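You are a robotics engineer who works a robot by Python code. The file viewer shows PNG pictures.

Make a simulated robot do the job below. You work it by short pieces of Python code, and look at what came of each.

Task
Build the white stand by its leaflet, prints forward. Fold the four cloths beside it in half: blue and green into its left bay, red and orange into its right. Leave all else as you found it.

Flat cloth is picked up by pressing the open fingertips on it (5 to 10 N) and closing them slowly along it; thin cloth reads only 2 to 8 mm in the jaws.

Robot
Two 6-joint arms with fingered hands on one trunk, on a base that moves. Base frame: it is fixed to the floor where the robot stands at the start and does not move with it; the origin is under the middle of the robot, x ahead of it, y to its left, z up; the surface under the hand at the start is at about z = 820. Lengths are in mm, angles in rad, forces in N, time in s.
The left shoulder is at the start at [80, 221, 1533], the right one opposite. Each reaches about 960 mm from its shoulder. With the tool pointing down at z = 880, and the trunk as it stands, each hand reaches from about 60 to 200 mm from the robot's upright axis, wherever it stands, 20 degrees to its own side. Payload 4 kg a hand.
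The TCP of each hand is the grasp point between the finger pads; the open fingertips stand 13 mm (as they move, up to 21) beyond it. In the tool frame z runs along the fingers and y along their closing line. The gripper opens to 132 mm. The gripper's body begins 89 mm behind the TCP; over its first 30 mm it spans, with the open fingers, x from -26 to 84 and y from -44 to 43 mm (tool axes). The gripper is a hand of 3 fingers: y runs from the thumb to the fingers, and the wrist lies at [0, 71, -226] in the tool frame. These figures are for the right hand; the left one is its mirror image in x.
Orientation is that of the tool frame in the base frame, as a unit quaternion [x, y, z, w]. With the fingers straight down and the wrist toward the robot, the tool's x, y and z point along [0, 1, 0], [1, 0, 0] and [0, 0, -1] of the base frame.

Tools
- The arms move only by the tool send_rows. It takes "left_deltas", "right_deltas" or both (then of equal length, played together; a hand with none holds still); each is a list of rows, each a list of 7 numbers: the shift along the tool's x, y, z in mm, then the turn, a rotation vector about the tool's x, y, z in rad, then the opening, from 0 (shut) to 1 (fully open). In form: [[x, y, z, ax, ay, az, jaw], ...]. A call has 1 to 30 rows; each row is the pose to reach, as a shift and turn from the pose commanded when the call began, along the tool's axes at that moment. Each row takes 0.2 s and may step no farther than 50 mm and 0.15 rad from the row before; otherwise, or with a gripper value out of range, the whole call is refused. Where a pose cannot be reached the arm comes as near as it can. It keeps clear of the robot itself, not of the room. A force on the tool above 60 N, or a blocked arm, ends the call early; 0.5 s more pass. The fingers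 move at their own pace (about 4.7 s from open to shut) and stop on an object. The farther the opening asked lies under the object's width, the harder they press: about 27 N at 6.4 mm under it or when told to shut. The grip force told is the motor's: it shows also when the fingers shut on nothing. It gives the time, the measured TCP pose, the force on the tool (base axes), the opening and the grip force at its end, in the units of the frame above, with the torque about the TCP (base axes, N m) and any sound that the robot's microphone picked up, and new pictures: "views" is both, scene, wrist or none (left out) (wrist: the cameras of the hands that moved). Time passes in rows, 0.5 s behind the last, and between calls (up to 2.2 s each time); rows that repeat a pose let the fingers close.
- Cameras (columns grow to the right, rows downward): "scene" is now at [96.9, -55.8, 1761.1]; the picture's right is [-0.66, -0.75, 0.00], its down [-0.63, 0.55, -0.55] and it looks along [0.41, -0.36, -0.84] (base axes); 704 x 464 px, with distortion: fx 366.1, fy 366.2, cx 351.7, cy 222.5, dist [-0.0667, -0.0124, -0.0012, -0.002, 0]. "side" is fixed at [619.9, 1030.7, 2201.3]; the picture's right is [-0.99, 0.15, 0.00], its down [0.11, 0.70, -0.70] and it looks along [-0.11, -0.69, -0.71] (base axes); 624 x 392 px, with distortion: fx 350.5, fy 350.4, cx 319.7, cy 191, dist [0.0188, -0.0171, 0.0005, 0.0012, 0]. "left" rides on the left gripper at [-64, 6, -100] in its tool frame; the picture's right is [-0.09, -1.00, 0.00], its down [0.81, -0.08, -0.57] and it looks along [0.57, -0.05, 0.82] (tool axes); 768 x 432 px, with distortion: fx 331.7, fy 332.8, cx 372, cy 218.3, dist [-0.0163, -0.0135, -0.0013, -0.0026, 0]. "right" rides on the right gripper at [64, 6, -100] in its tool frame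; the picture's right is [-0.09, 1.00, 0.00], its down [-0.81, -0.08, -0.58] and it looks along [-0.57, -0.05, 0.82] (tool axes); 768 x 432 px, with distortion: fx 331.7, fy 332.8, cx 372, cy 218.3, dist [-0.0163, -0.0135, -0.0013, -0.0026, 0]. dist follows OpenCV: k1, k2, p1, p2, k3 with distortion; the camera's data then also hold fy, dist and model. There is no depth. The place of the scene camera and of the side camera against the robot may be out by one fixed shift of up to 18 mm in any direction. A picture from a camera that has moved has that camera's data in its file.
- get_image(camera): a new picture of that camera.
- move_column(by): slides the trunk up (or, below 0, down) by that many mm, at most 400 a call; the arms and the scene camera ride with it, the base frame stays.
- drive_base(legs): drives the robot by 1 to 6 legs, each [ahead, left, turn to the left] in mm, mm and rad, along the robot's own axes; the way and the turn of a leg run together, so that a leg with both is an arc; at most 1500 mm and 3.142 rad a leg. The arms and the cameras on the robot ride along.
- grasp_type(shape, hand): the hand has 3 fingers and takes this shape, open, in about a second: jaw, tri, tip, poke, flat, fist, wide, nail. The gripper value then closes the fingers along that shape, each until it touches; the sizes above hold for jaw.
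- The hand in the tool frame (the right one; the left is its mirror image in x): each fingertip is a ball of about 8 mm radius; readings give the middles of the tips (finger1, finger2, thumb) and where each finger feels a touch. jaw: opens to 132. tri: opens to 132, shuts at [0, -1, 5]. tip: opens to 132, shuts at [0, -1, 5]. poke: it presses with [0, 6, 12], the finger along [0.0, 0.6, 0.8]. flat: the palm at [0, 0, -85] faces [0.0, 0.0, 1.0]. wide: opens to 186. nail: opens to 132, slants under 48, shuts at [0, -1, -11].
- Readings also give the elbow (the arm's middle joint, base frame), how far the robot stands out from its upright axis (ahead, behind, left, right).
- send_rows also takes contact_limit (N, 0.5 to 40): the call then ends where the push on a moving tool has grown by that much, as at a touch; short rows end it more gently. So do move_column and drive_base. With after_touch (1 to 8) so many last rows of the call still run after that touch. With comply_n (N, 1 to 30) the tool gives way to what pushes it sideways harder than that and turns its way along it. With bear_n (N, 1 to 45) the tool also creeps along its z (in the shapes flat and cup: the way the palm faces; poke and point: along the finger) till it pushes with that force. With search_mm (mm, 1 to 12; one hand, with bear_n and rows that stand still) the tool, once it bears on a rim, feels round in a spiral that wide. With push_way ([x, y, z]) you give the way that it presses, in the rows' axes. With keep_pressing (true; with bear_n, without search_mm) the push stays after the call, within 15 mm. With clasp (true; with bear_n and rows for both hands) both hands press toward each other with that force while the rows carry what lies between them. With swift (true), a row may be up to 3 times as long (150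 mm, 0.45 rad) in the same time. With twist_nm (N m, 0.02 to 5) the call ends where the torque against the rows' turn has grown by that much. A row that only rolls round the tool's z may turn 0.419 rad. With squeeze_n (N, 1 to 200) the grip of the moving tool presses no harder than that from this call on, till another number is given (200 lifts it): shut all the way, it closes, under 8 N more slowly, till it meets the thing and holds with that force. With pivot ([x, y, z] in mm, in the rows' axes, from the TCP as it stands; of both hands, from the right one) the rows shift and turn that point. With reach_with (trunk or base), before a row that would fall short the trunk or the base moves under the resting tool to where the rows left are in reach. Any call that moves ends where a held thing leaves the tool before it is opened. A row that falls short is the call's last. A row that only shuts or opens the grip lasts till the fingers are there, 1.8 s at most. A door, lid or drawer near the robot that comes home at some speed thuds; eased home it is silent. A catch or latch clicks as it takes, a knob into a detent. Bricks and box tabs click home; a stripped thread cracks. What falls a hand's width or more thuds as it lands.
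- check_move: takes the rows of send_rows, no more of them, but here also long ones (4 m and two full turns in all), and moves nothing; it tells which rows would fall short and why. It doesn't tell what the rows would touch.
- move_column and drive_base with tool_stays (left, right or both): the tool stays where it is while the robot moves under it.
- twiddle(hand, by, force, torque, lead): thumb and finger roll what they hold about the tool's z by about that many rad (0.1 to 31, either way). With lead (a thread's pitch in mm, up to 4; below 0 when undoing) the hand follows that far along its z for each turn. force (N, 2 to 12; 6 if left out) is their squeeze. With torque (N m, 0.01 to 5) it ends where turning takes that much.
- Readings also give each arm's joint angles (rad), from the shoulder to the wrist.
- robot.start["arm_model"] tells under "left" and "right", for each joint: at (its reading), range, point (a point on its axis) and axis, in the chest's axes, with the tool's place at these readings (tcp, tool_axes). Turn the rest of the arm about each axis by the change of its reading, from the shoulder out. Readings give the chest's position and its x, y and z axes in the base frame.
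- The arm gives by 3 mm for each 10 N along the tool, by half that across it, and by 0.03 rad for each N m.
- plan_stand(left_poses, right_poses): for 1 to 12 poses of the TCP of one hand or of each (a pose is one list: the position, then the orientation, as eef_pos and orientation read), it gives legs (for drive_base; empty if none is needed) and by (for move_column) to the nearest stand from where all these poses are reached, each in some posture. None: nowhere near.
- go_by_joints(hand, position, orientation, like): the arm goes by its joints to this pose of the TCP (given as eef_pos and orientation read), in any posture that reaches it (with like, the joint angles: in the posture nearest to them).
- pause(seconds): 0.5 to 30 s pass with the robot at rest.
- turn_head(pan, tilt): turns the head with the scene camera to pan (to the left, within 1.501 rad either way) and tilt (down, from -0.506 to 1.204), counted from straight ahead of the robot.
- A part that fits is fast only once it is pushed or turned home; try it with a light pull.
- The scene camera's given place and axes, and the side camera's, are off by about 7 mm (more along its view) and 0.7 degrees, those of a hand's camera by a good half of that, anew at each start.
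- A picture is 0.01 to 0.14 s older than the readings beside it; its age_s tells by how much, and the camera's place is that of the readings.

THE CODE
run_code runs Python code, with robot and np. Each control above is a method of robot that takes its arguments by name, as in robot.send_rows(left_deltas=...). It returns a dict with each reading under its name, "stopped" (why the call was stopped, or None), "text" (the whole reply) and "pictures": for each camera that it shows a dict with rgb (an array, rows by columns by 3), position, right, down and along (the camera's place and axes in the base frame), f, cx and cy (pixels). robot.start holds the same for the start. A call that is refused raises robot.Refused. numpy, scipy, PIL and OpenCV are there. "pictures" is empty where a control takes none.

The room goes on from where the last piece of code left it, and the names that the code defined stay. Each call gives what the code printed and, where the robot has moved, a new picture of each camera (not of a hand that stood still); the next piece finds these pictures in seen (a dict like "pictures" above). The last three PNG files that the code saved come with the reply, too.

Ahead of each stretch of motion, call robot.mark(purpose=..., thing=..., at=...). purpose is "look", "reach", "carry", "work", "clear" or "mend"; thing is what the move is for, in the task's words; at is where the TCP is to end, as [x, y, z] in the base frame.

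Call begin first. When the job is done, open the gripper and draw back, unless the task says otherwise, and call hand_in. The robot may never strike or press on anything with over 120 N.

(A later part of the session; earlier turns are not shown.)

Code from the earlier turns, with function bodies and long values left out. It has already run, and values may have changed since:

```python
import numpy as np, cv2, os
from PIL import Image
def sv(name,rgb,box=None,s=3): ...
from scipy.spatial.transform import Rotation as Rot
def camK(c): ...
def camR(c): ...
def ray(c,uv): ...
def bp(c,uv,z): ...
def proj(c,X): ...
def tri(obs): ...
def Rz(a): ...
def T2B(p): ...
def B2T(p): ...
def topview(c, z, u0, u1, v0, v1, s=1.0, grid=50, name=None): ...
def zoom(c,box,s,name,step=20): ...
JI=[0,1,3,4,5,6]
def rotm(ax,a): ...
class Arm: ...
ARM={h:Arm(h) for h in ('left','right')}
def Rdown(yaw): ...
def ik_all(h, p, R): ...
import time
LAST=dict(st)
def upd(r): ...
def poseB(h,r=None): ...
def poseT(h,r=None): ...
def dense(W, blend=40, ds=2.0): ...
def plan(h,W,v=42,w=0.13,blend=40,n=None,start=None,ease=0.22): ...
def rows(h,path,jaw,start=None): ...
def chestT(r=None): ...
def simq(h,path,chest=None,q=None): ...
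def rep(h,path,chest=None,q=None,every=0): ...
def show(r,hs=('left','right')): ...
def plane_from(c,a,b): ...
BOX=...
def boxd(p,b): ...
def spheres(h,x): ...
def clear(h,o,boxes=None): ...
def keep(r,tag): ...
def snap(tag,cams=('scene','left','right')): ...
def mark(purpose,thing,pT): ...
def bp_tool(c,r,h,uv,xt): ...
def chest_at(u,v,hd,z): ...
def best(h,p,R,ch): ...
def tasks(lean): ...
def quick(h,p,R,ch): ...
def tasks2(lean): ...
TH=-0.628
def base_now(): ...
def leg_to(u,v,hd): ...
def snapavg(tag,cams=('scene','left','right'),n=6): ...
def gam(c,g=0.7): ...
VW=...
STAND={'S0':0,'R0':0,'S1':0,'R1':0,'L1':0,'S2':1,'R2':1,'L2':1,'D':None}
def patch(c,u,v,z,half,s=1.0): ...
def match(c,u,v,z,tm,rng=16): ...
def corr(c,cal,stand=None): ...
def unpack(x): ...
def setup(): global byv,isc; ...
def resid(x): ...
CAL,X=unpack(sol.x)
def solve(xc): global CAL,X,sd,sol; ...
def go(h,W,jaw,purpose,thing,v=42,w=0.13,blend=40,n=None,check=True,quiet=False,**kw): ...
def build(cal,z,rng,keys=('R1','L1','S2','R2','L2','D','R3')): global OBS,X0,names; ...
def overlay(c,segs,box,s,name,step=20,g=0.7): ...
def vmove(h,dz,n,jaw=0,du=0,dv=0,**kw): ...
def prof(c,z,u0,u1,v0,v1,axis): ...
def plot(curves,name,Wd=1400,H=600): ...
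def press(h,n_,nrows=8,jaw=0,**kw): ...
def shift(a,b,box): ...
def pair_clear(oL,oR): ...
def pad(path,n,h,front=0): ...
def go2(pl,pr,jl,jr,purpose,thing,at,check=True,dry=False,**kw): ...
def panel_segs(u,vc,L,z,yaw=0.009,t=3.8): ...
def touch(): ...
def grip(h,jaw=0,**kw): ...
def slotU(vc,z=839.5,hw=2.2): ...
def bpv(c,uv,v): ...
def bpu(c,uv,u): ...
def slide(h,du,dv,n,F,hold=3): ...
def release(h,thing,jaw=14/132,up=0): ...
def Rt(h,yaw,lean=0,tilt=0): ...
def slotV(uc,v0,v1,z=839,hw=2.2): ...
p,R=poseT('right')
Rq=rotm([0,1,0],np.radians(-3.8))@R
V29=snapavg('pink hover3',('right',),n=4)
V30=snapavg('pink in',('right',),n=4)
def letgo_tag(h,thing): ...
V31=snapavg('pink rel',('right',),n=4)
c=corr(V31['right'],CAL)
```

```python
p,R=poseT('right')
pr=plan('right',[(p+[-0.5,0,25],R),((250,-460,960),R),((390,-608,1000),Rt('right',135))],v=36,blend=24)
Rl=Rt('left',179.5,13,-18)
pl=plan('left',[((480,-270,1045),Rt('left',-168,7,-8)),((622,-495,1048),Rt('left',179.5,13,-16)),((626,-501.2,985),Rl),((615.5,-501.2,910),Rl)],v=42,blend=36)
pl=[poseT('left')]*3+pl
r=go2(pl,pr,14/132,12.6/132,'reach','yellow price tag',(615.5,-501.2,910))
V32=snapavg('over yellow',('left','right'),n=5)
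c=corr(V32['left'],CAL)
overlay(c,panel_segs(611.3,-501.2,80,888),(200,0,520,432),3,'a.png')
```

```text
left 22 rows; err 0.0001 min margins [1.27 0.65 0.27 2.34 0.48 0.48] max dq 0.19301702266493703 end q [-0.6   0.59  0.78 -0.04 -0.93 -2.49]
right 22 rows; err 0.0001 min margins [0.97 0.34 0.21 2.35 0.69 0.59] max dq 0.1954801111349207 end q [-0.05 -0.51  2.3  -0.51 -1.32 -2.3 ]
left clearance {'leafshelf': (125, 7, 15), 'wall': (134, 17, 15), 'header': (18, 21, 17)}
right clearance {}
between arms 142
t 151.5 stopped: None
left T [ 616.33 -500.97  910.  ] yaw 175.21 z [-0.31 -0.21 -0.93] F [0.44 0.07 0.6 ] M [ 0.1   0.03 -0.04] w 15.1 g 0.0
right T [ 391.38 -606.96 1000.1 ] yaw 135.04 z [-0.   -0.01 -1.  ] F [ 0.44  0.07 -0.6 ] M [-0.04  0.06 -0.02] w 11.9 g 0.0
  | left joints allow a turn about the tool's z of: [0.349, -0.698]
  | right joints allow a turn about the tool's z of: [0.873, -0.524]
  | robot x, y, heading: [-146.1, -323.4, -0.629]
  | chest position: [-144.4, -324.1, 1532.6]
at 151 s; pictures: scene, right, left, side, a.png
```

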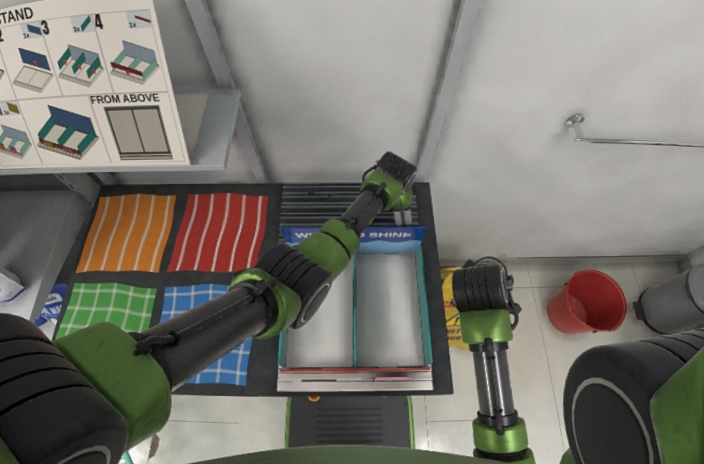

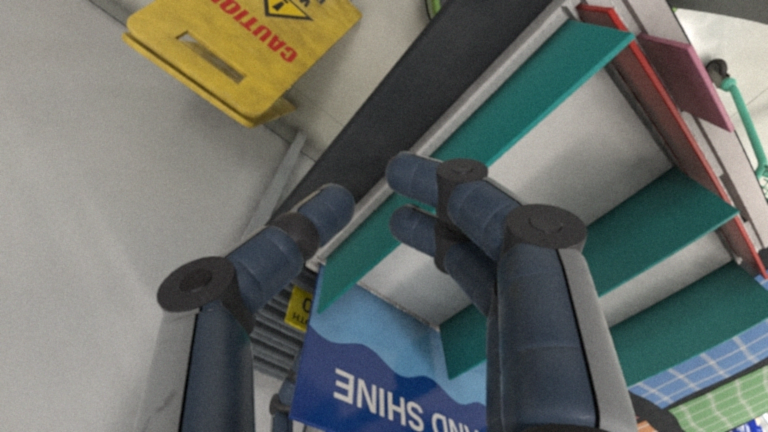

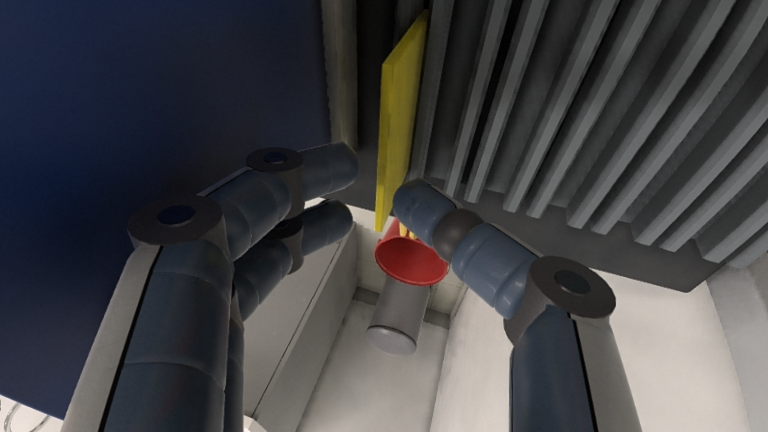

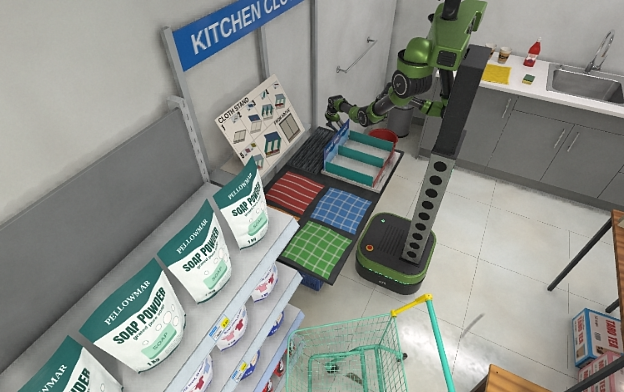

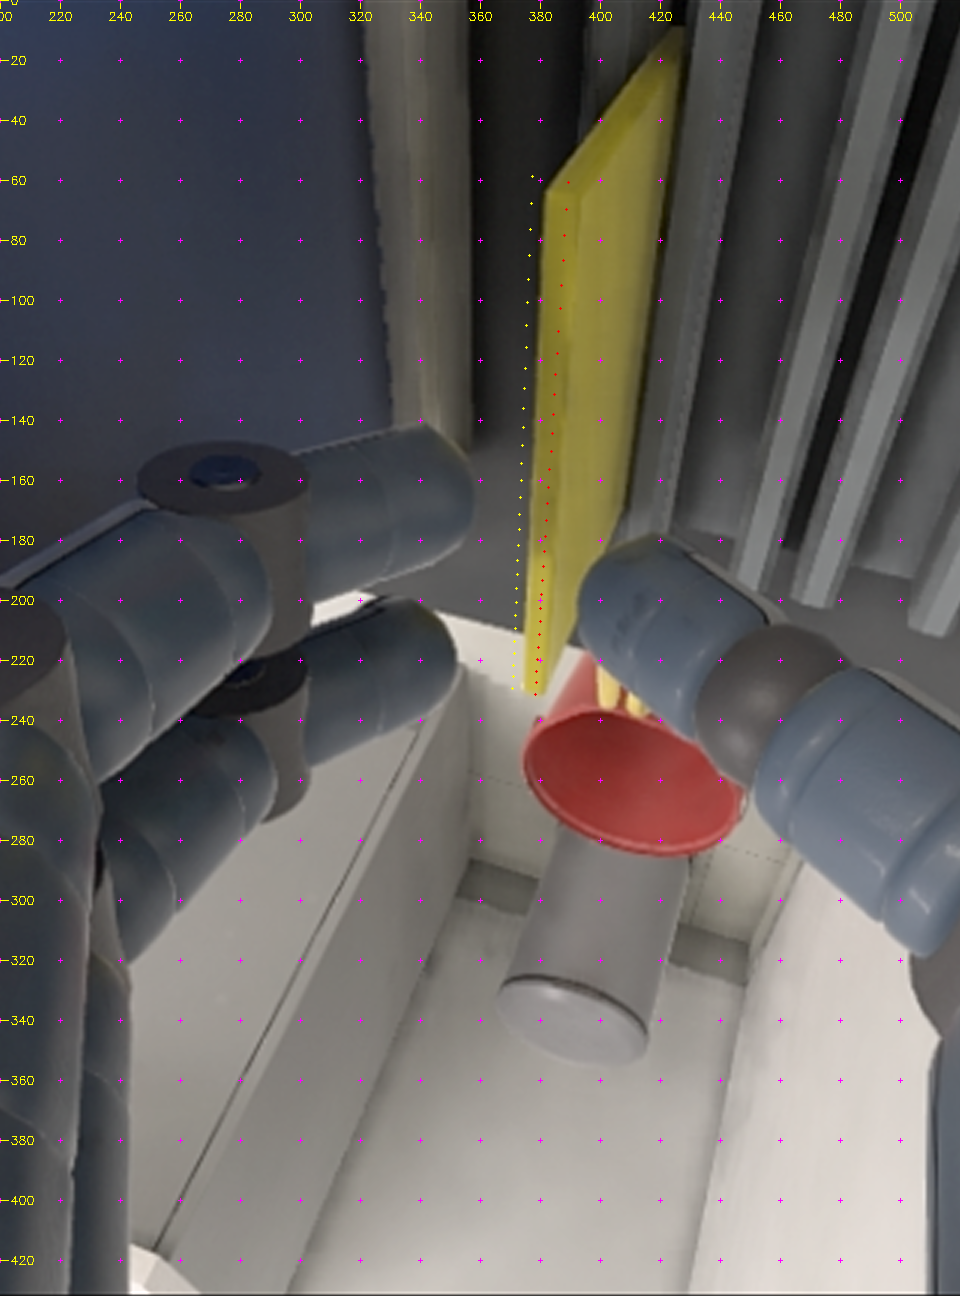

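```python
E=B2T(bp(c,[(382,62.5),(393.7,64),(374.5,230.5),(381.5,232)],888));print(E);yc=E.mean(0)
r=go('left',[((yc[0]+2.4,yc[1],881),Rl)],14/132,'reach','yellow price tag',v=12,blend=0,contact_limit=6);touch()
assert not r['stopped']
grip('left');GY=poseT('left');print(LAST['left_fingertips'])
assert any('left_touch' in l for l in LAST['text'].split('\n'))
offv=GY[0][1]-yc[1]
Rq=Rt('left',179.45,13,-9)
vt=-275.7+offv;ut=238.7+1.2
Wp=[((GY[0][0]-0.5,GY[0][1],905),Rt('left',179.5,13,-16)),((626,-500,960),Rt('left',179.5,13,-13)),((628,-496,1070),Rq),((500,-420,1070),Rq),((250,-283,985),Rq),((ut,vt,950),Rq),((ut,vt,903),Rq)]
pth=plan('left',Wp,v=42,blend=30);o=rep('left',pth);print(pair_clear(o,simq('right',[poseT('right')])*len(o)))
r=go('left',Wp,0,'carry','yellow price tag',v=42,blend=30)
V33=snapavg('yellow hover',('left',));c=corr(V33['left'],CAL);touch()
overlay(c,slotV(238,-316.7,-234.6),(320,0,480,300),4,'a.png',10)
```

```text
[[ 611.3  -462.1   888.  ]
 [ 615.04 -461.99  888.  ]
 [ 610.93 -541.4   888.  ]
 [ 614.46 -541.13  888.  ]]
left 4 rows; err 0.0000 min margins [1.27 1.52 0.58 2.81 1.09 0.52] max dq 0.06293537935638682 end q [-0.6   0.64  0.61 -0.05 -0.81 -2.47]
left clearance {'wall': (143, 0, 15), 'header': (17, 3, 17)}
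t 153.2 stopped: None
left T [ 615.3 -501.6  881. ] yaw 175.03 z [-0.32 -0.21 -0.93] F [0.52 0.13 0.5 ] M [ 0.09  0.05 -0.05] w 15.1 g 0.0
  | left joints allow a turn about the tool's z of: [0.349, -0.349]
  | robot x, y, heading: [-146.1, -323.4, -0.629]
  | chest position: [-144.3, -324.2, 1532.6]
[]
t 154.6 stopped: None
left T [ 615.32 -501.46  880.4 ] yaw 175.03 z [-0.32 -0.21 -0.93] F [0.51 0.49 0.5 ] M [ 0.06  0.06 -0.04] w 3.2 g 27.2
  | left joints allow a turn about the tool's z of: [0.349, -0.349]
  | robot x, y, heading: [-146.1, -323.4, -0.629]
  | chest position: [-144.1, -324.4, 1532.6]
['left_touch: [[-12.2, 2.3, 2.8], [11.1, 1.8, 3.0], [0.2, -2.0, 4.2]]']
[[-11.8, 7.8, 4.6], [12.2, 7.3, 4.5], [0.4, -7.9, 1.8]]
left 22 rows; err 0.0001 min margins [0.81 0.4  0.2  2.43 0.5  0.52] max dq 0.17427003762045024 end q [-1.06 -0.72  2.12 -0.44 -0.97 -1.86]
124.63922040986836
left 22 rows; err 0.0001 min margins [0.81 0.4  0.2  2.43 0.5  0.52] max dq 0.17427003762045024 end q [-1.06 -0.72  2.12 -0.44 -0.97 -1.86]
left clearance {'wall': (144, 3, 15), 'header': (15, 1, 17)}
t 160.1 stopped: None
left T [ 237.54 -277.98  901.7 ] yaw 177.86 z [-0.16 -0.23 -0.96] F [ 0.13  0.34 -0.2 ] M [-0.01 -0.01 -0.02] w 3.2 g 26.6
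  | left joints allow a turn about the tool's z of: [0.349, -1.571]
  | robot x, y, heading: [-146.1, -323.4, -0.629]
  | chest position: [-145.0, -321.3, 1532.6]
['left_touch: [[-11.9, 1.6, 3.2], [11.1, 2.4, 2.6], [-0.3, -3.5, 3.6]]']
at 160 s; pictures: scene, left, side, a.png
```

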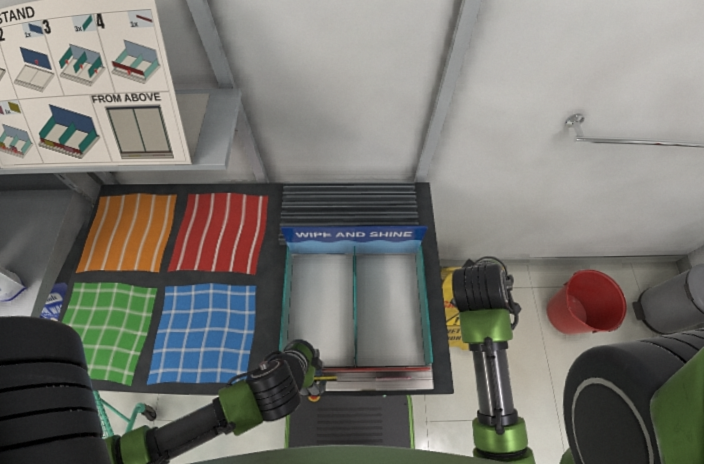

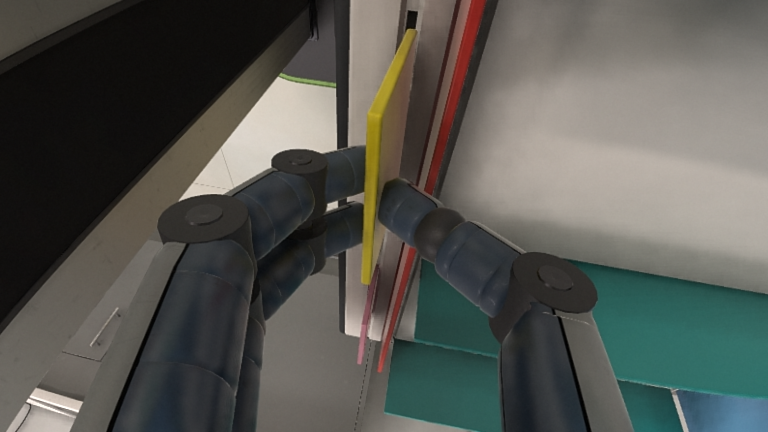

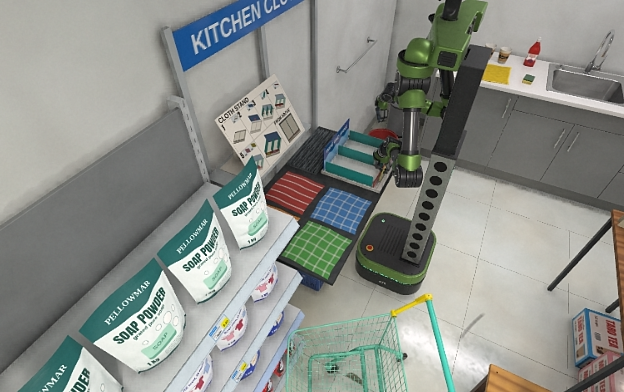

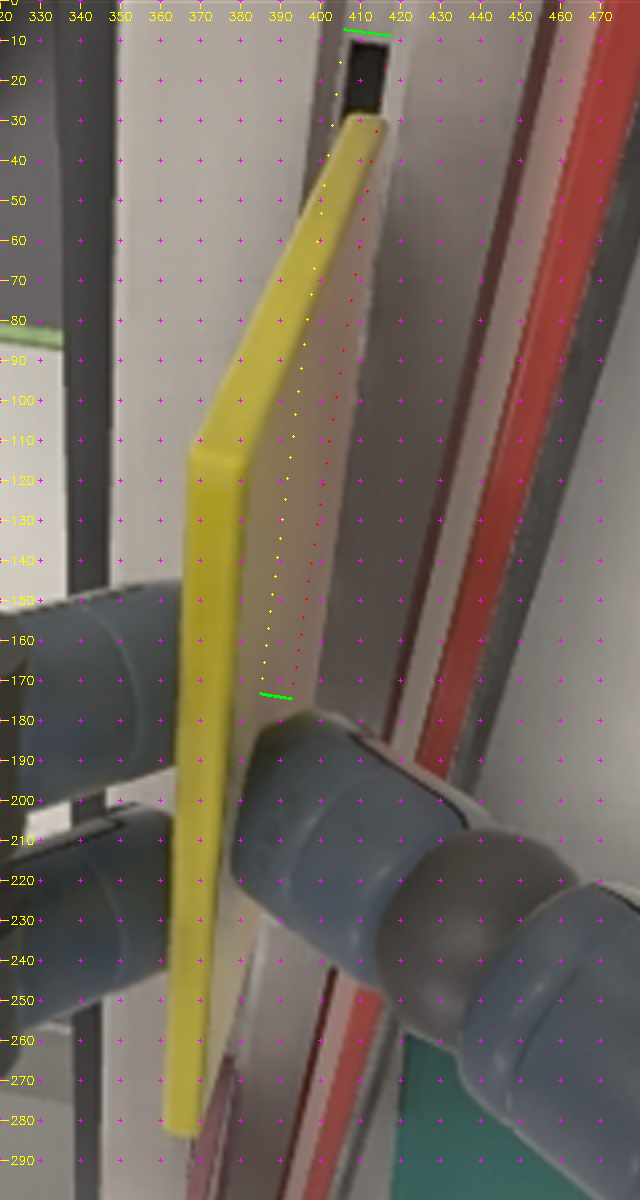

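```python
zb=901.7-53.4;zt=zb+61
bn=B2T(bp(c,[(407.5,28.3),(417,30)],zb));tn=B2T(bp(c,[(367.5,112),(381,114)],zt));tf=B2T(bp(c,[(361,283),(369.3,284.3)],zt));se=B2T(bp(c,[(407.7,9.7),(417.3,11)],839))
print('bottom near',bn,'\ntop near',tn,'\ntop far',tf,'\nslot',se,'\nbottom edge',B2T(bp(c,[(398,176)],zb)))
tilt=np.degrees(np.arctan2(bn[:,0].mean()-tn[:,0].mean(),61));yaw=(tn[:,0].mean()-tf[:,0].mean())/79.5-0.0085
uplane=(tn[:,0].mean()+tf[:,0].mean())/2+np.tan(np.radians(tilt))*7.6
du=se[:,0].mean()-0.34-uplane;dv=se[:,1].mean()-1.2-bn[:,1].mean()
print(tilt,np.degrees(yaw),du,dv)
p,R=poseT('left')
Rq=Rz(yaw*0.7)@rotm([0,1,0],np.radians(tilt))@R
r=go('left',[(p+[du,dv,-4.5],Rq)],0,'carry','yellow price tag',v=4,w=0.03,blend=0,n=4)
V34=snapavg('yellow hover2',('left',),n=4);c=corr(V34['left'],CAL)
overlay(c,slotV(238,-316.7,-235.2,hw=1.9),(350,0,450,190),6,'a.png',10)
```

```text
bottom near [[ 238.99 -238.74  848.3 ]
 [ 242.53 -238.88  848.3 ]] 
top near [[ 235.22 -238.5   909.3 ]
 [ 238.56 -238.49  909.3 ]] 
top far [[ 236.57 -318.29  909.3 ]
 [ 240.13 -318.09  909.3 ]] 
slot [[ 237.67 -235.33  839.  ]
 [ 241.35 -235.34  839.  ]] 
bottom edge [[ 243.83 -309.13  848.3 ]]
3.6282435965894058 -1.537372636715541 1.0693430281829706 2.2744721203559095
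left 4 rows; err 0.0000 min margins [0.82 0.44 0.45 2.44 1.03 0.98] max dq 0.06302669515382142 end q [-0.94 -0.7   2.1  -0.31 -0.96 -2.03]
left clearance {}
t 161.1 stopped: None
left T [ 238.97 -276.2   897.7 ] yaw 176.70 z [-0.22 -0.22 -0.95] F [0.1 0.2 0.4] M [ 0.06 -0.02 -0.02] w 3.2 g 26.8
  | left joints allow a turn about the tool's z of: [0.524, -1.571]
  | robot x, y, heading: [-146.1, -323.4, -0.629]
  | chest position: [-145.2, -321.5, 1532.6]
at 161 s; pictures: scene, left, side, a.png
```

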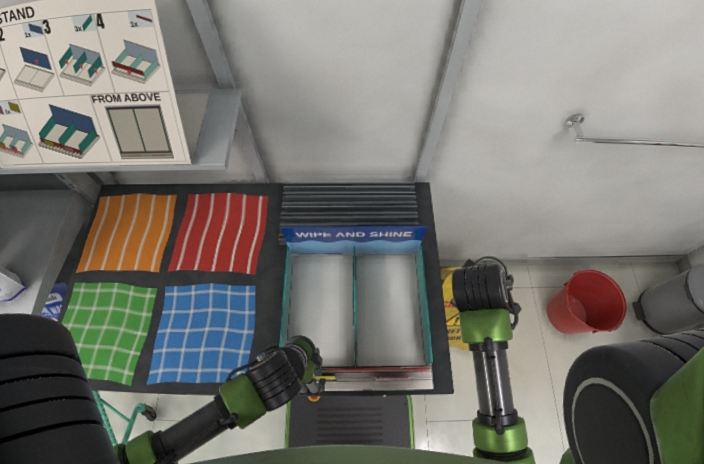

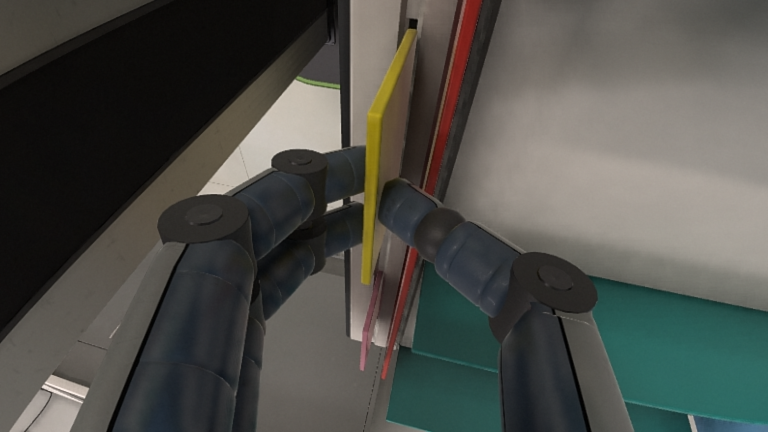

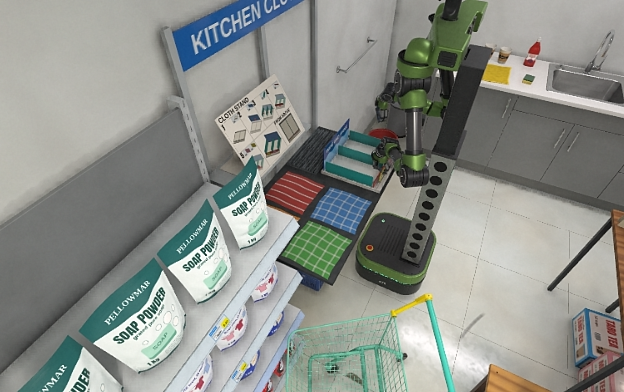

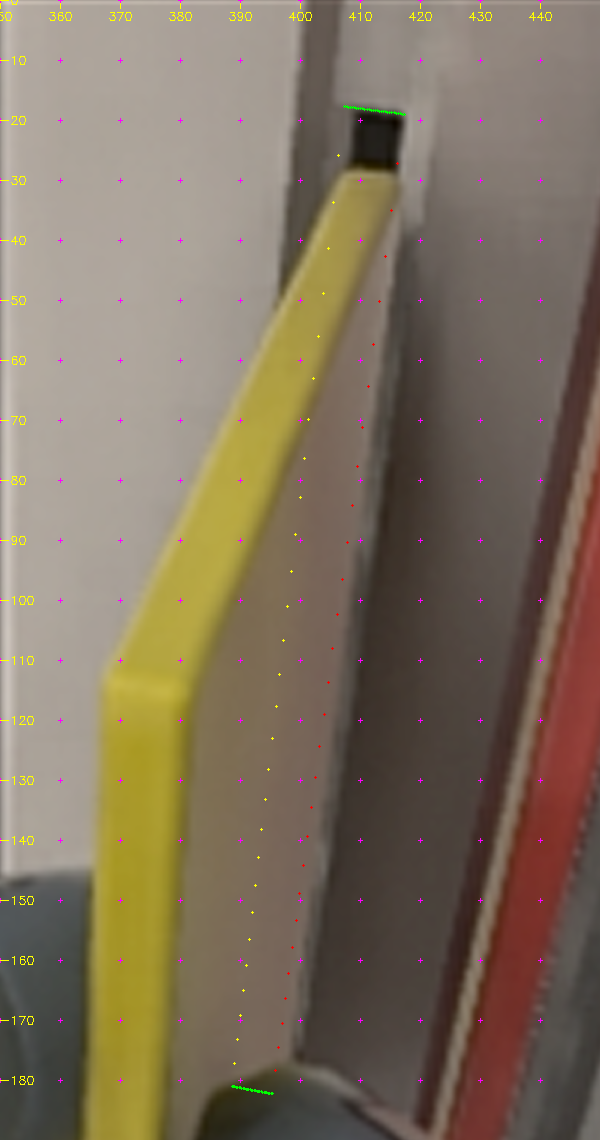

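```python
mark('work','yellow price tag into the left slot',(238.8,-275.8,886))
r=vmove('left',-11.7,5,contact_limit=5,du=-0.2,dv=0.4);touch()
assert not r['stopped'] and LAST['left_eef_pos'][2]<887.5
p,R=poseT('left');j=12.6/132
ds=[[0,0,0.01],[-0.8,0,0.6],[-2,0,3],[-2.5,0,5],[-2.5,0,6]]
mark('clear','yellow price tag',p+ds[-1])
r=upd(robot.send_rows(left_deltas=[[*map(float,R.T@np.array(d_)),0,0,0,j] for d_ in ds]));show(r,('left',));touch()
V35=snapavg('yellow rel',('left','scene'),n=4);c=corr(V35['left'],CAL)
overlay(c,slotV(238.4,-316.7,-235.2,hw=1.9)+slotV(238.4,-316,-236.4,z=886.6,hw=1.8)+slotV(238.4,-487.5,-408,z=886.6,hw=1.8)+slotV(258,-537,-186.5,z=874.3,hw=1.8),(320,0,500,400),3.3,'a.png',10)
```

```text
t 162.6 stopped: None
left T [ 239.22 -275.52  886.1 ] yaw 176.69 z [-0.22 -0.22 -0.95] F [-0.32  0.26  0.2 ] M [ 0.04  0.04 -0.02] w 3.2 g 27.3
  | left joints allow a turn about the tool's z of: [0.349, -1.571]
  | robot x, y, heading: [-146.1, -323.4, -0.629]
  | chest position: [-145.2, -321.4, 1532.6]
['left_touch: [[-11.9, 2.5, 3.2], [11.0, 2.6, 2.1], [0.4, -3.4, 3.1]]']
t 164.7 stopped: None
left T [ 236.38 -275.36  891.9 ] yaw 176.70 z [-0.22 -0.22 -0.95] F [0.6  0.19 0.1 ] M [ 0.05  0.07 -0.05] w 13.2 g 0.0
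  | left joints allow a turn about the tool's z of: [0.349, -1.571]
  | robot x, y, heading: [-146.1, -323.4, -0.629]
  | chest position: [-145.0, -321.4, 1532.6]
[]
at 165 s; pictures: scene, left, side, a.png
```

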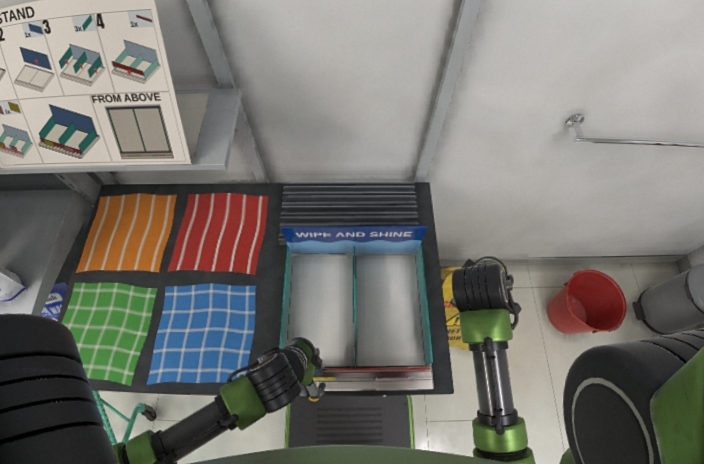

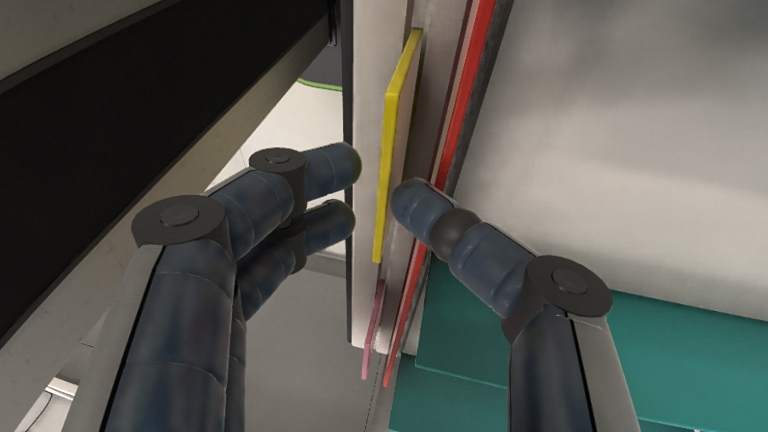

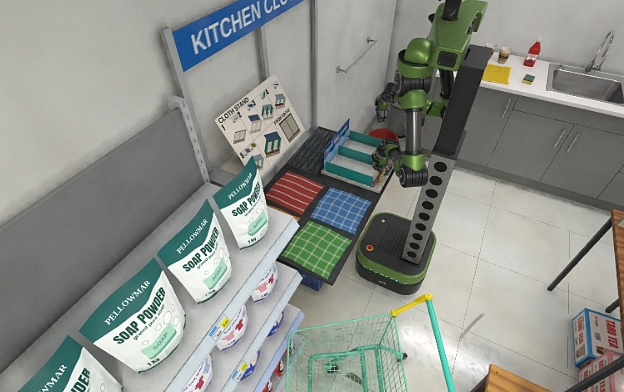

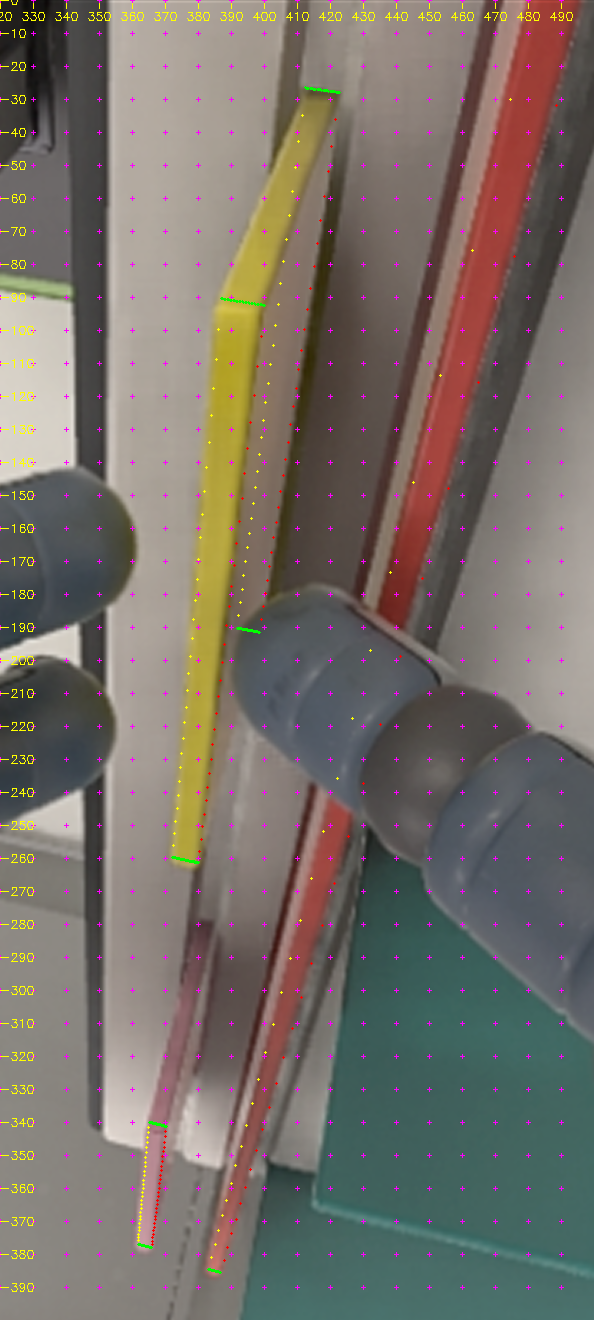

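```python
W={k:corr(VW[k],CAL,STAND[k]) for k in VW}
print('shelf FR top',B2T(tri([(W['S0'],(380,174)),(W['D'],(311,127)),(W['S2'],(228,164.5))])[0]))
print('shelf FR bottom',B2T(tri([(W['S0'],(381,180.5)),(W['S2'],(227,170.5))])[0]))
print('shelf FL',bpu(W['S0'],[(116,196),(119,201)],607))
print('topshelf corner',B2T(tri([(W['S0'],(46,304)),(W['D'],(293,215))])[0]),B2T(tri([(W['S0'],(146,359)),(W['D'],(297,270))])[0]))
zoom(gam(VW['S2']),(60,80,300,200),6,'a.png',10)
def cloth_masks(c,z=821.5,box=(200,800,-130,460),s=2):
    tv=topview(c,z,*box,s,grid=0)
    hsv=cv2.cvtColor(cv2.GaussianBlur(tv,(0,0),1.5),cv2.COLOR_RGB2HSV).astype(int)
    m=(hsv[...,2]>95).astype(np.uint8)
    m=cv2.morphologyEx(m,cv2.MORPH_OPEN,np.ones((7,7),np.uint8))
    return tv,m
tv,m=cloth_masks(W['S0'])
n,lab=cv2.connectedComponents(m)
CL={}
for nm,(u,v) in {'blue':(350,35),'green':(350,310),'red':(645,35),'orange':(645,310)}.items():
    k=lab==lab[int((800-u)*2),int((460-v)*2)]
    ii,jj=np.nonzero(k);uu=800-(ii+.5)/2;vv=460-(jj+.5)/2
    CL[nm]=(uu,vv)
    vc=vv.mean();mid=np.abs(vv-vc)<4
    print(nm,'area',k.sum()/4,'centre',uu.mean().round(1),vc.round(1),'u-range at middle',uu[mid].min(),uu[mid].max())
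    print('   ',[(int(u_),round(vv[np.abs(uu-u_)<1].max()),round(vv[np.abs(uu-u_)<1].min()),round((vv[np.abs(uu-u_)<1].max()+vv[np.abs(uu-u_)<1].min())/2,1)) for u_ in np.linspace(uu[mid].min()+15,uu[mid].max()-15,7)])
    cs_,_=cv2.findContours(k.astype(np.uint8),cv2.RETR_EXTERNAL,cv2.CHAIN_APPROX_NONE);cv2.drawContours(tv,cs_,-1,(255,255,0),1)
Image.fromarray(tv).save('b.png')
```

```text
shelf FR top [ 609.53 -111.41 1184.17]
shelf FR bottom [ 602.6  -110.69 1179.67]
shelf FL [[ 607.    439.96 1199.63]
 [ 607.    442.41 1182.76]]
topshelf corner [ 361.74  483.54 1236.31] [361.54 486.35 870.38]
blue area 63037.5 centre 356.6 25.4 u-range at middle 231.25 487.25
    [(246, 152, -97, np.float64(27.5)), (283, 151, -98, np.float64(26.8)), (321, 152, -101, np.float64(25.8)), (359, 150, -104, np.float64(23.2)), (396, 149, -103, np.float64(22.8)), (434, 149, -99, np.float64(24.8)), (472, 153, -98, np.float64(27.5))]
green area 62014.0 centre 358.6 304.5 u-range at middle 234.25 488.75
    [(249, 439, 191, np.float64(314.8)), (286, 435, 187, np.float64(311.0)), (324, 432, 180, np.float64(306.2)), (361, 430, 176, np.float64(302.8)), (398, 424, 175, np.float64(299.5)), (436, 421, 176, np.float64(298.2)), (473, 422, 179, np.float64(300.2))]
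red area 62108.0 centre 644.9 23.2 u-range at middle 520.75 777.25
    [(535, 156, -93, np.float64(31.2)), (573, 153, -95, np.float64(28.8)), (611, 151, -101, np.float64(25.0)), (649, 148, -105, np.float64(21.2)), (686, 143, -105, np.float64(18.8)), (724, 140, -103, np.float64(18.5)), (762, 141, -88, np.float64(26.5))]
orange area 62175.0 centre 647.0 301.6 u-range at middle 523.25 777.75
    [(538, 428, 180, np.float64(304.2)), (575, 428, 180, np.float64(304.0)), (613, 427, 177, np.float64(301.8)), (650, 427, 174, np.float64(300.2)), (687, 423, 175, np.float64(299.0)), (725, 423, 179, np.float64(301.0)), (762, 427, 181, np.float64(304.2))]
at 165 s; pictures: a.png, b.png
```

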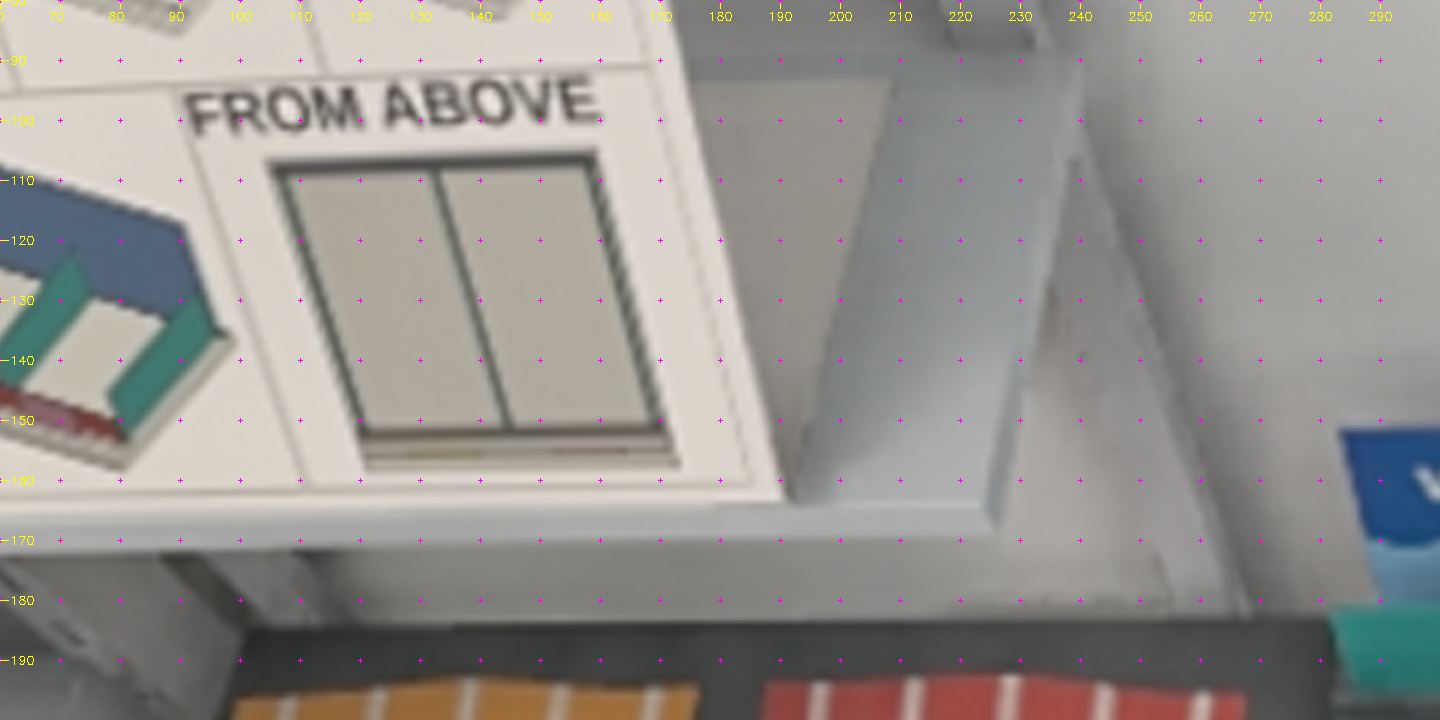

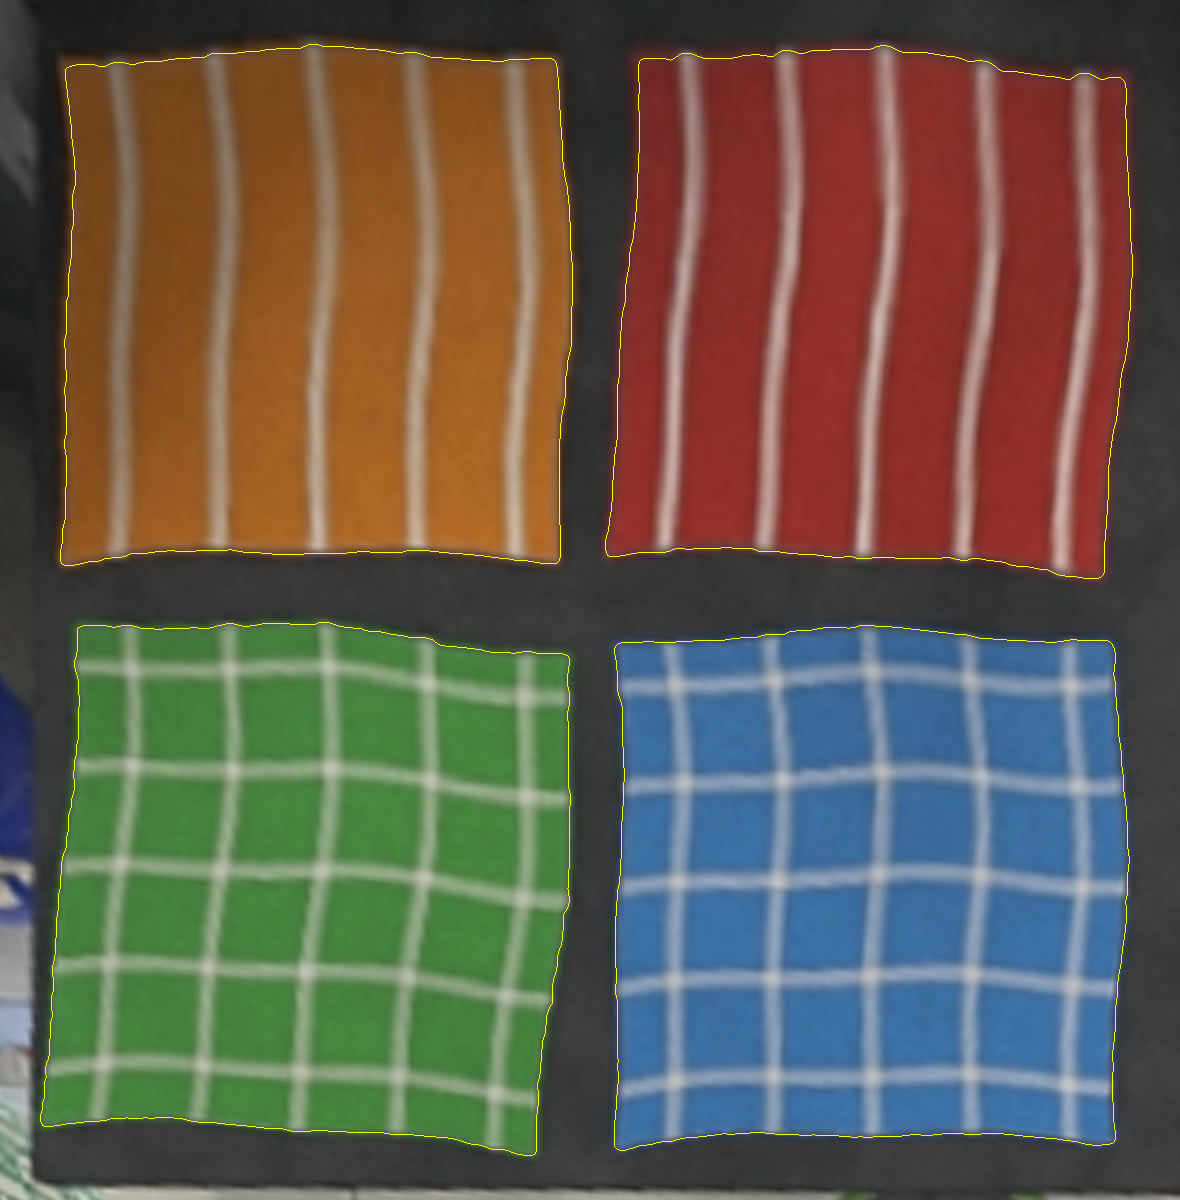

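```python
BOX['leafshelf']=((602,850),(-113,445),(1168,1200));BOX['leaf1']=((635,850),(-50,390),(1200,1300));BOX['wall']=((842,950),(-2000,2000),(0,2500))
BOX['goods']=((358,850),(482,1500),(0,1500))
def state(h,p,R,ch):
    m,q=quick(h,p,R,ch)
    if q is None:return m,None
    cp,cR=ch;ps=ARM[h].fk(q)[2]@cR.T+cp
    return m,dict(q=q,sh=ps[1],el=ps[2],wr=ps[4],p=np.array(p,float),R=R)
def evalpair(pf,pb,lean,ch,tilt=0):
    mL,a=state('left',pf,Rt('left',-90,lean,tilt),ch);mR,b=state('right',pb,Rt('right',-90,-lean,tilt),ch)
    if a is None or b is None:return min(mL,mR),-99,-99,-99
    A,B=spheres('left',a),spheres('right',b)
    pc=(np.linalg.norm(A[:,None,:3]-B[None,:,:3],axis=2)-A[:,None,3]-B[None,:,3]).min()
    S=np.r_[A,B]
    ob=min((boxd(S[:,:3],BOX[k])-S[:,3]).min() for k in ('leafshelf','leaf1','goods','wall'))
    Sc=(S[:,:3]-ch[0])@ch[1];col=(boxd(Sc,((-200,-50),(-110,110),(-1500,-100)))-S[:,3]).min()
    return min(mL,mR),pc,ob,col
def score(poses,ch):
    E=np.array([evalpair(*x,ch) for x in poses]).min(0)
    return min(E[0]*200,E[1],E[2],E[3]),E
def pick_poses(u0,vl,back=False):
    f,b=u0+40,u0+205
    Ps=[((f,vl,834),(b,vl,834),0)]
    if back: Ps+=[((f-100,vl,865),(b-100,vl,865),5),((318,vl,900),(483,vl,900),10),((318,vl,975),(483,vl,975),10)]
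    else: Ps+=[((f+20,vl,975),(b+20,vl,975),10)]
    return Ps
jobs={'blue':pick_poses(231,25),'green':pick_poses(234,304),'red':pick_poses(521,23,True),'orange':pick_poses(523,301,True),
'bayL':[((318,-150,975),(483,-150,975),10),((318,-305,852),(483,-305,852),10)],'bayR':[((318,-330,975),(483,-330,975),10),((318,-477,852),(483,-477,852),10)]}
t0=time.time()
for nm,poses in jobs.items():
    vl=poses[0][0][1];res=[]
    for hd in (15,35):
        for u in (20,70):
            for dv in (-380,-320,-260,-200):
                if vl+dv>5: continue
                for z in (1533,1450,1380):
                    sc,E=score(poses,chest_at(u,vl+dv,hd,z));res.append((round(sc),hd,u,vl+dv,z,E.round(2)))
    res.sort(key=lambda x:-x[0]);print(nm);[print('  ',x) for x in res[:5]]
print(time.time()-t0)
```

```text
blue
   (55, 15, 70, -295, 1533, array([  0.3 ,  55.06, 104.07,  76.02]))
   (55, 35, 20, -355, 1533, array([  0.4 ,  55.07, 104.07,  96.47]))
   (55, 35, 20, -355, 1450, array([  0.35,  55.07, 104.07, 102.77]))
   (55, 35, 70, -355, 1533, array([  0.28,  55.08, 104.07,  84.06]))
   (55, 35, 70, -295, 1533, array([  0.33,  55.07, 104.07, 101.89]))
green
   (55, 15, 70, -16, 1533, array([  0.31,  55.06, 101.71,  76.53]))
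   (55, 35, 20, -76, 1533, array([  0.4 ,  55.07, 101.71,  97.5 ]))
   (55, 35, 20, -76, 1450, array([  0.36,  54.77, 101.71, 103.96]))
   (55, 35, 70, -76, 1533, array([  0.29,  55.07, 101.71,  84.56]))
   (55, 35, 70, -16, 1533, array([  0.34,  55.07, 101.71, 101.83]))
red
   (14, 35, 70, -297, 1380, array([  0.08,  14.17,  23.25, 101.84]))
   (9, 35, 70, -237, 1450, array([  0.13,   9.4 ,  23.24, 112.49]))
   (-4, 35, 20, -237, 1380, array([ -0.02,  -1.23,  23.24, 111.22]))
   (-5, 35, 70, -177, 1450, array([ -0.  ,  -5.24,  23.24, 103.37]))
   (-7, 35, 70, -237, 1380, array([ -0.04,   2.11,  23.25, 110.25]))
orange
   (14, 35, 70, -19, 1380, array([  0.08,  14.04,  23.25, 101.84]))
   (-101, 35, 20, -19, 1380, array([ -0.5, -99. , -99. , -99. ]))
   (-101, 35, 70, -79, 1380, array([ -0.51, -99.  , -99.  , -99.  ]))
   (-101, 35, 70, -19, 1450, array([ -0.51, -99.  , -99.  , -99.  ]))
   (-123, 35, 20, -79, 1380, array([ -0.62, -99.  , -99.  , -99.  ]))
bayL
   (48, 35, 70, -530, 1533, array([ 0.34, 48.21, 92.25, 89.64]))
   (47, 35, 70, -530, 1450, array([ 0.31, 46.65, 92.25, 95.07]))
   (39, 35, 20, -530, 1533, array([  0.46,  38.95,  92.25, 106.86]))
   (39, 35, 70, -470, 1533, array([ 0.38, 39.33, 92.25, 93.82]))
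   (38, 15, 20, -530, 1533, array([ 0.46, 38.33, 92.25, 55.23]))
bayR
   (49, 35, 70, -710, 1533, array([  0.34,  49.22, 223.78,  89.64]))
   (48, 35, 70, -710, 1450, array([  0.31,  47.7 , 223.78,  95.07]))
   (41, 35, 70, -650, 1533, array([  0.4 ,  40.66, 223.78,  96.55]))
   (40, 35, 20, -710, 1533, array([  0.46,  40.07, 223.78, 106.86]))
   (39, 15, 20, -710, 1533, array([  0.46,  39.38, 223.78,  55.23]))
4.94304084777832
at 165 s; pictures: none, as the robot has not moved
```

```python
SB=(70,-295,35)
def via_stand(p,R,stand):
    # pose now that the drive to 'stand' turns into (p,R)
    u0,v0,h0=base_now();Q=Rz(h0-np.radians(stand[2]))
    return Q@(np.array(p,float)-[stand[0],stand[1],0])+[u0,v0,0],Q@R
pL,RL=via_stand((271,27,960),Rt('left',-90),SB);pR,RR=via_stand((440,-120,1025),Rt('right',-90),SB)
print(pL,pR)
ch=chestT();m,b=state('right',pR,RR,ch);print(m,b['q'])
q0=np.array(LAST['right_joint angles'])[JI];print(q0)
p,R=poseT('left')
pl=plan('left',[(p+[0,0,45],R),(pL,RL)],v=38,blend=30);oL=rep('left',pl);clear('left',oL)
o=[]
for t in np.linspace(0,1,21):
    q=q0+(b['q']-q0)*t;pp,Rr_,ps,_=ARM['right'].fk(q);cp,cR=ch;ps=ps@cR.T+cp
    o.append(dict(q=q,sh=ps[1],el=ps[2],wr=ps[4],p=cR@pp+cp,R=cR@Rr_))
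print(np.array([x['p'] for x in o[::2]]).round());clear('right',o);print(pair_clear([oL[-1]]*len(o),o))
for t in np.linspace(0,1,6):
    u0,v0,h0=base_now();stt=(u0+(SB[0]-u0)*t,v0+(SB[1]-v0)*t,35*t);Q=Rz(np.radians(stt[2])-h0)
    f=lambda x:{k:(Q@(v-[u0,v0,0])+[stt[0],stt[1],0] if k in('sh','el','wr','p') else (Q@v if k=='R' else v)) for k,v in x.items()}
    clear('right',[f(o[-1])]);clear('left',[f(oL[-1])])
```

```text
[ 421.27 -199.41  960.  ] [ 475.17 -416.81 1025.  ]
0.42786570591131 [-0.31 -0.18  2.14  0.41 -1.38  2.54]
[-0.07 -0.52  2.31 -0.53 -1.32 -2.29]
left 12 rows; err 0.0000 min margins [0.9  0.43 0.33 2.17 0.36 0.98] max dq 0.08197355460657163 end q [-0.52 -0.31  2.05 -0.7  -1.65 -1.75]
left clearance {'header': (110, 11, 18)}
[[ 389. -606. 1001.]
 [ 436. -552. 1008.]
 [ 484. -514. 1030.]
 [ 527. -497. 1058.]
 [ 559. -498. 1081.]
 [ 577. -509. 1091.]
 [ 580. -520. 1085.]
 [ 568. -521. 1066.]
 [ 544. -504. 1043.]
 [ 511. -468. 1026.]
 [ 475. -417. 1025.]]
right clearance {'header': (63, 17, 19)}
92.75078655650228
right clearance {'header': (86, 0, 20)}
left clearance {'header': (111, 0, 18)}
right clearance {'header': (83, 0, 20)}
left clearance {'header': (139, 0, 15)}
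right clearance {'header': (84, 0, 19)}
left clearance {}
right clearance {'leafshelf': (137, 0, 15), 'header': (89, 0, 19)}
left clearance {}
right clearance {'leafshelf': (94, 0, 16), 'header': (98, 0, 19)}
left clearance {}
right clearance {'leafshelf': (82, 0, 16), 'leaf1': (143, 0, 16), 'header': (124, 0, 19)}
left clearance {}
at 165 s; pictures: none, as the robot has not moved
```

```python
JW=46/132
r=go('left',[(p+[0,0,45],R),(pL,RL)],np.r_[[12.6/132]*3,[JW]*(len(pl)-3)],'reach','blue cloth',v=38,blend=30)
q=b['q'];like=[float(x) for x in (q[0],q[1],0,q[2],q[3],q[4],q[5])]
mark('reach','blue cloth',pR)
r=upd(robot.go_by_joints(hand='right',position=[float(x) for x in T2B(pR)],orientation=[float(x) for x in Rot.from_matrix(Rz(TH)@RR).as_quat()],like=like));show(r);print(r['right_joint angles'])
assert not r['stopped'] and np.linalg.norm(poseT('right')[0]-pR)<10
mark('reach','blue cloth',(271,27,960))
r=upd(robot.drive_base(legs=[leg_to(*SB)]));show(r);print(base_now())
```

```text
left 12 rows; err 0.0000 min margins [0.9  0.43 0.33 2.17 0.36 0.98] max dq 0.08197355460657163 end q [-0.52 -0.31  2.05 -0.7  -1.65 -1.75]
left clearance {'header': (110, 11, 18)}
t 167.6 stopped: None
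left T [ 422.17 -200.03  958.8 ] yaw -125.05 z [-0.  0. -1.] F [-0.46  0.29 -0.3 ] M [-0.02 -0.05 -0.01] w 46.4 g 0.1
  | left joints allow a turn about the tool's z of: [1.047, -0.524]
  | robot x, y, heading: [-146.1, -323.4, -0.629]
  | chest position: [-144.8, -322.3, 1532.6]
t 173.9 stopped: None
left T [ 422.49 -199.79  958.7 ] yaw -125.21 z [-0.    0.01 -1.  ] F [-0.4   0.21 -0.1 ] M [-0.02 -0.04  0.  ] w 46.4 g 0.1
right T [ 475.52 -416.48 1025.3 ] yaw -125.05 z [-0. -0. -1.] F [ 0.4  -0.21 -0.5 ] M [ 0.03  0.06 -0.02] w 11.9 g 0.1
  | robot x, y, heading: [-146.1, -323.4, -0.629]
  | chest position: [-144.1, -322.4, 1532.6]
[-0.318, -0.188, 0.0, 2.147, 0.403, -1.386, 2.541]
t 176.2 stopped: None
left T [273.38  28.57 958.9 ] yaw -90.02 z [-0.01 -0.   -1.  ] F [-0.04  0.22 -0.4 ] M [-0.03  0.02  0.  ] w 46.4 g 0.0
right T [ 441.75 -119.08 1024.6 ] yaw -89.91 z [-0. -0. -1.] F [ 0.36  0.01 -0.3 ] M [0.02 0.08 0.01] w 11.9 g 0.2
  | robot x, y, heading: [-118.7, -277.9, -0.018]
  | chest position: [-113.9, -279.0, 1532.6]
(np.float64(67.2213631126111), np.float64(-294.6173591988131), 0.61)
at 176 s; pictures: scene, right, left, side
```

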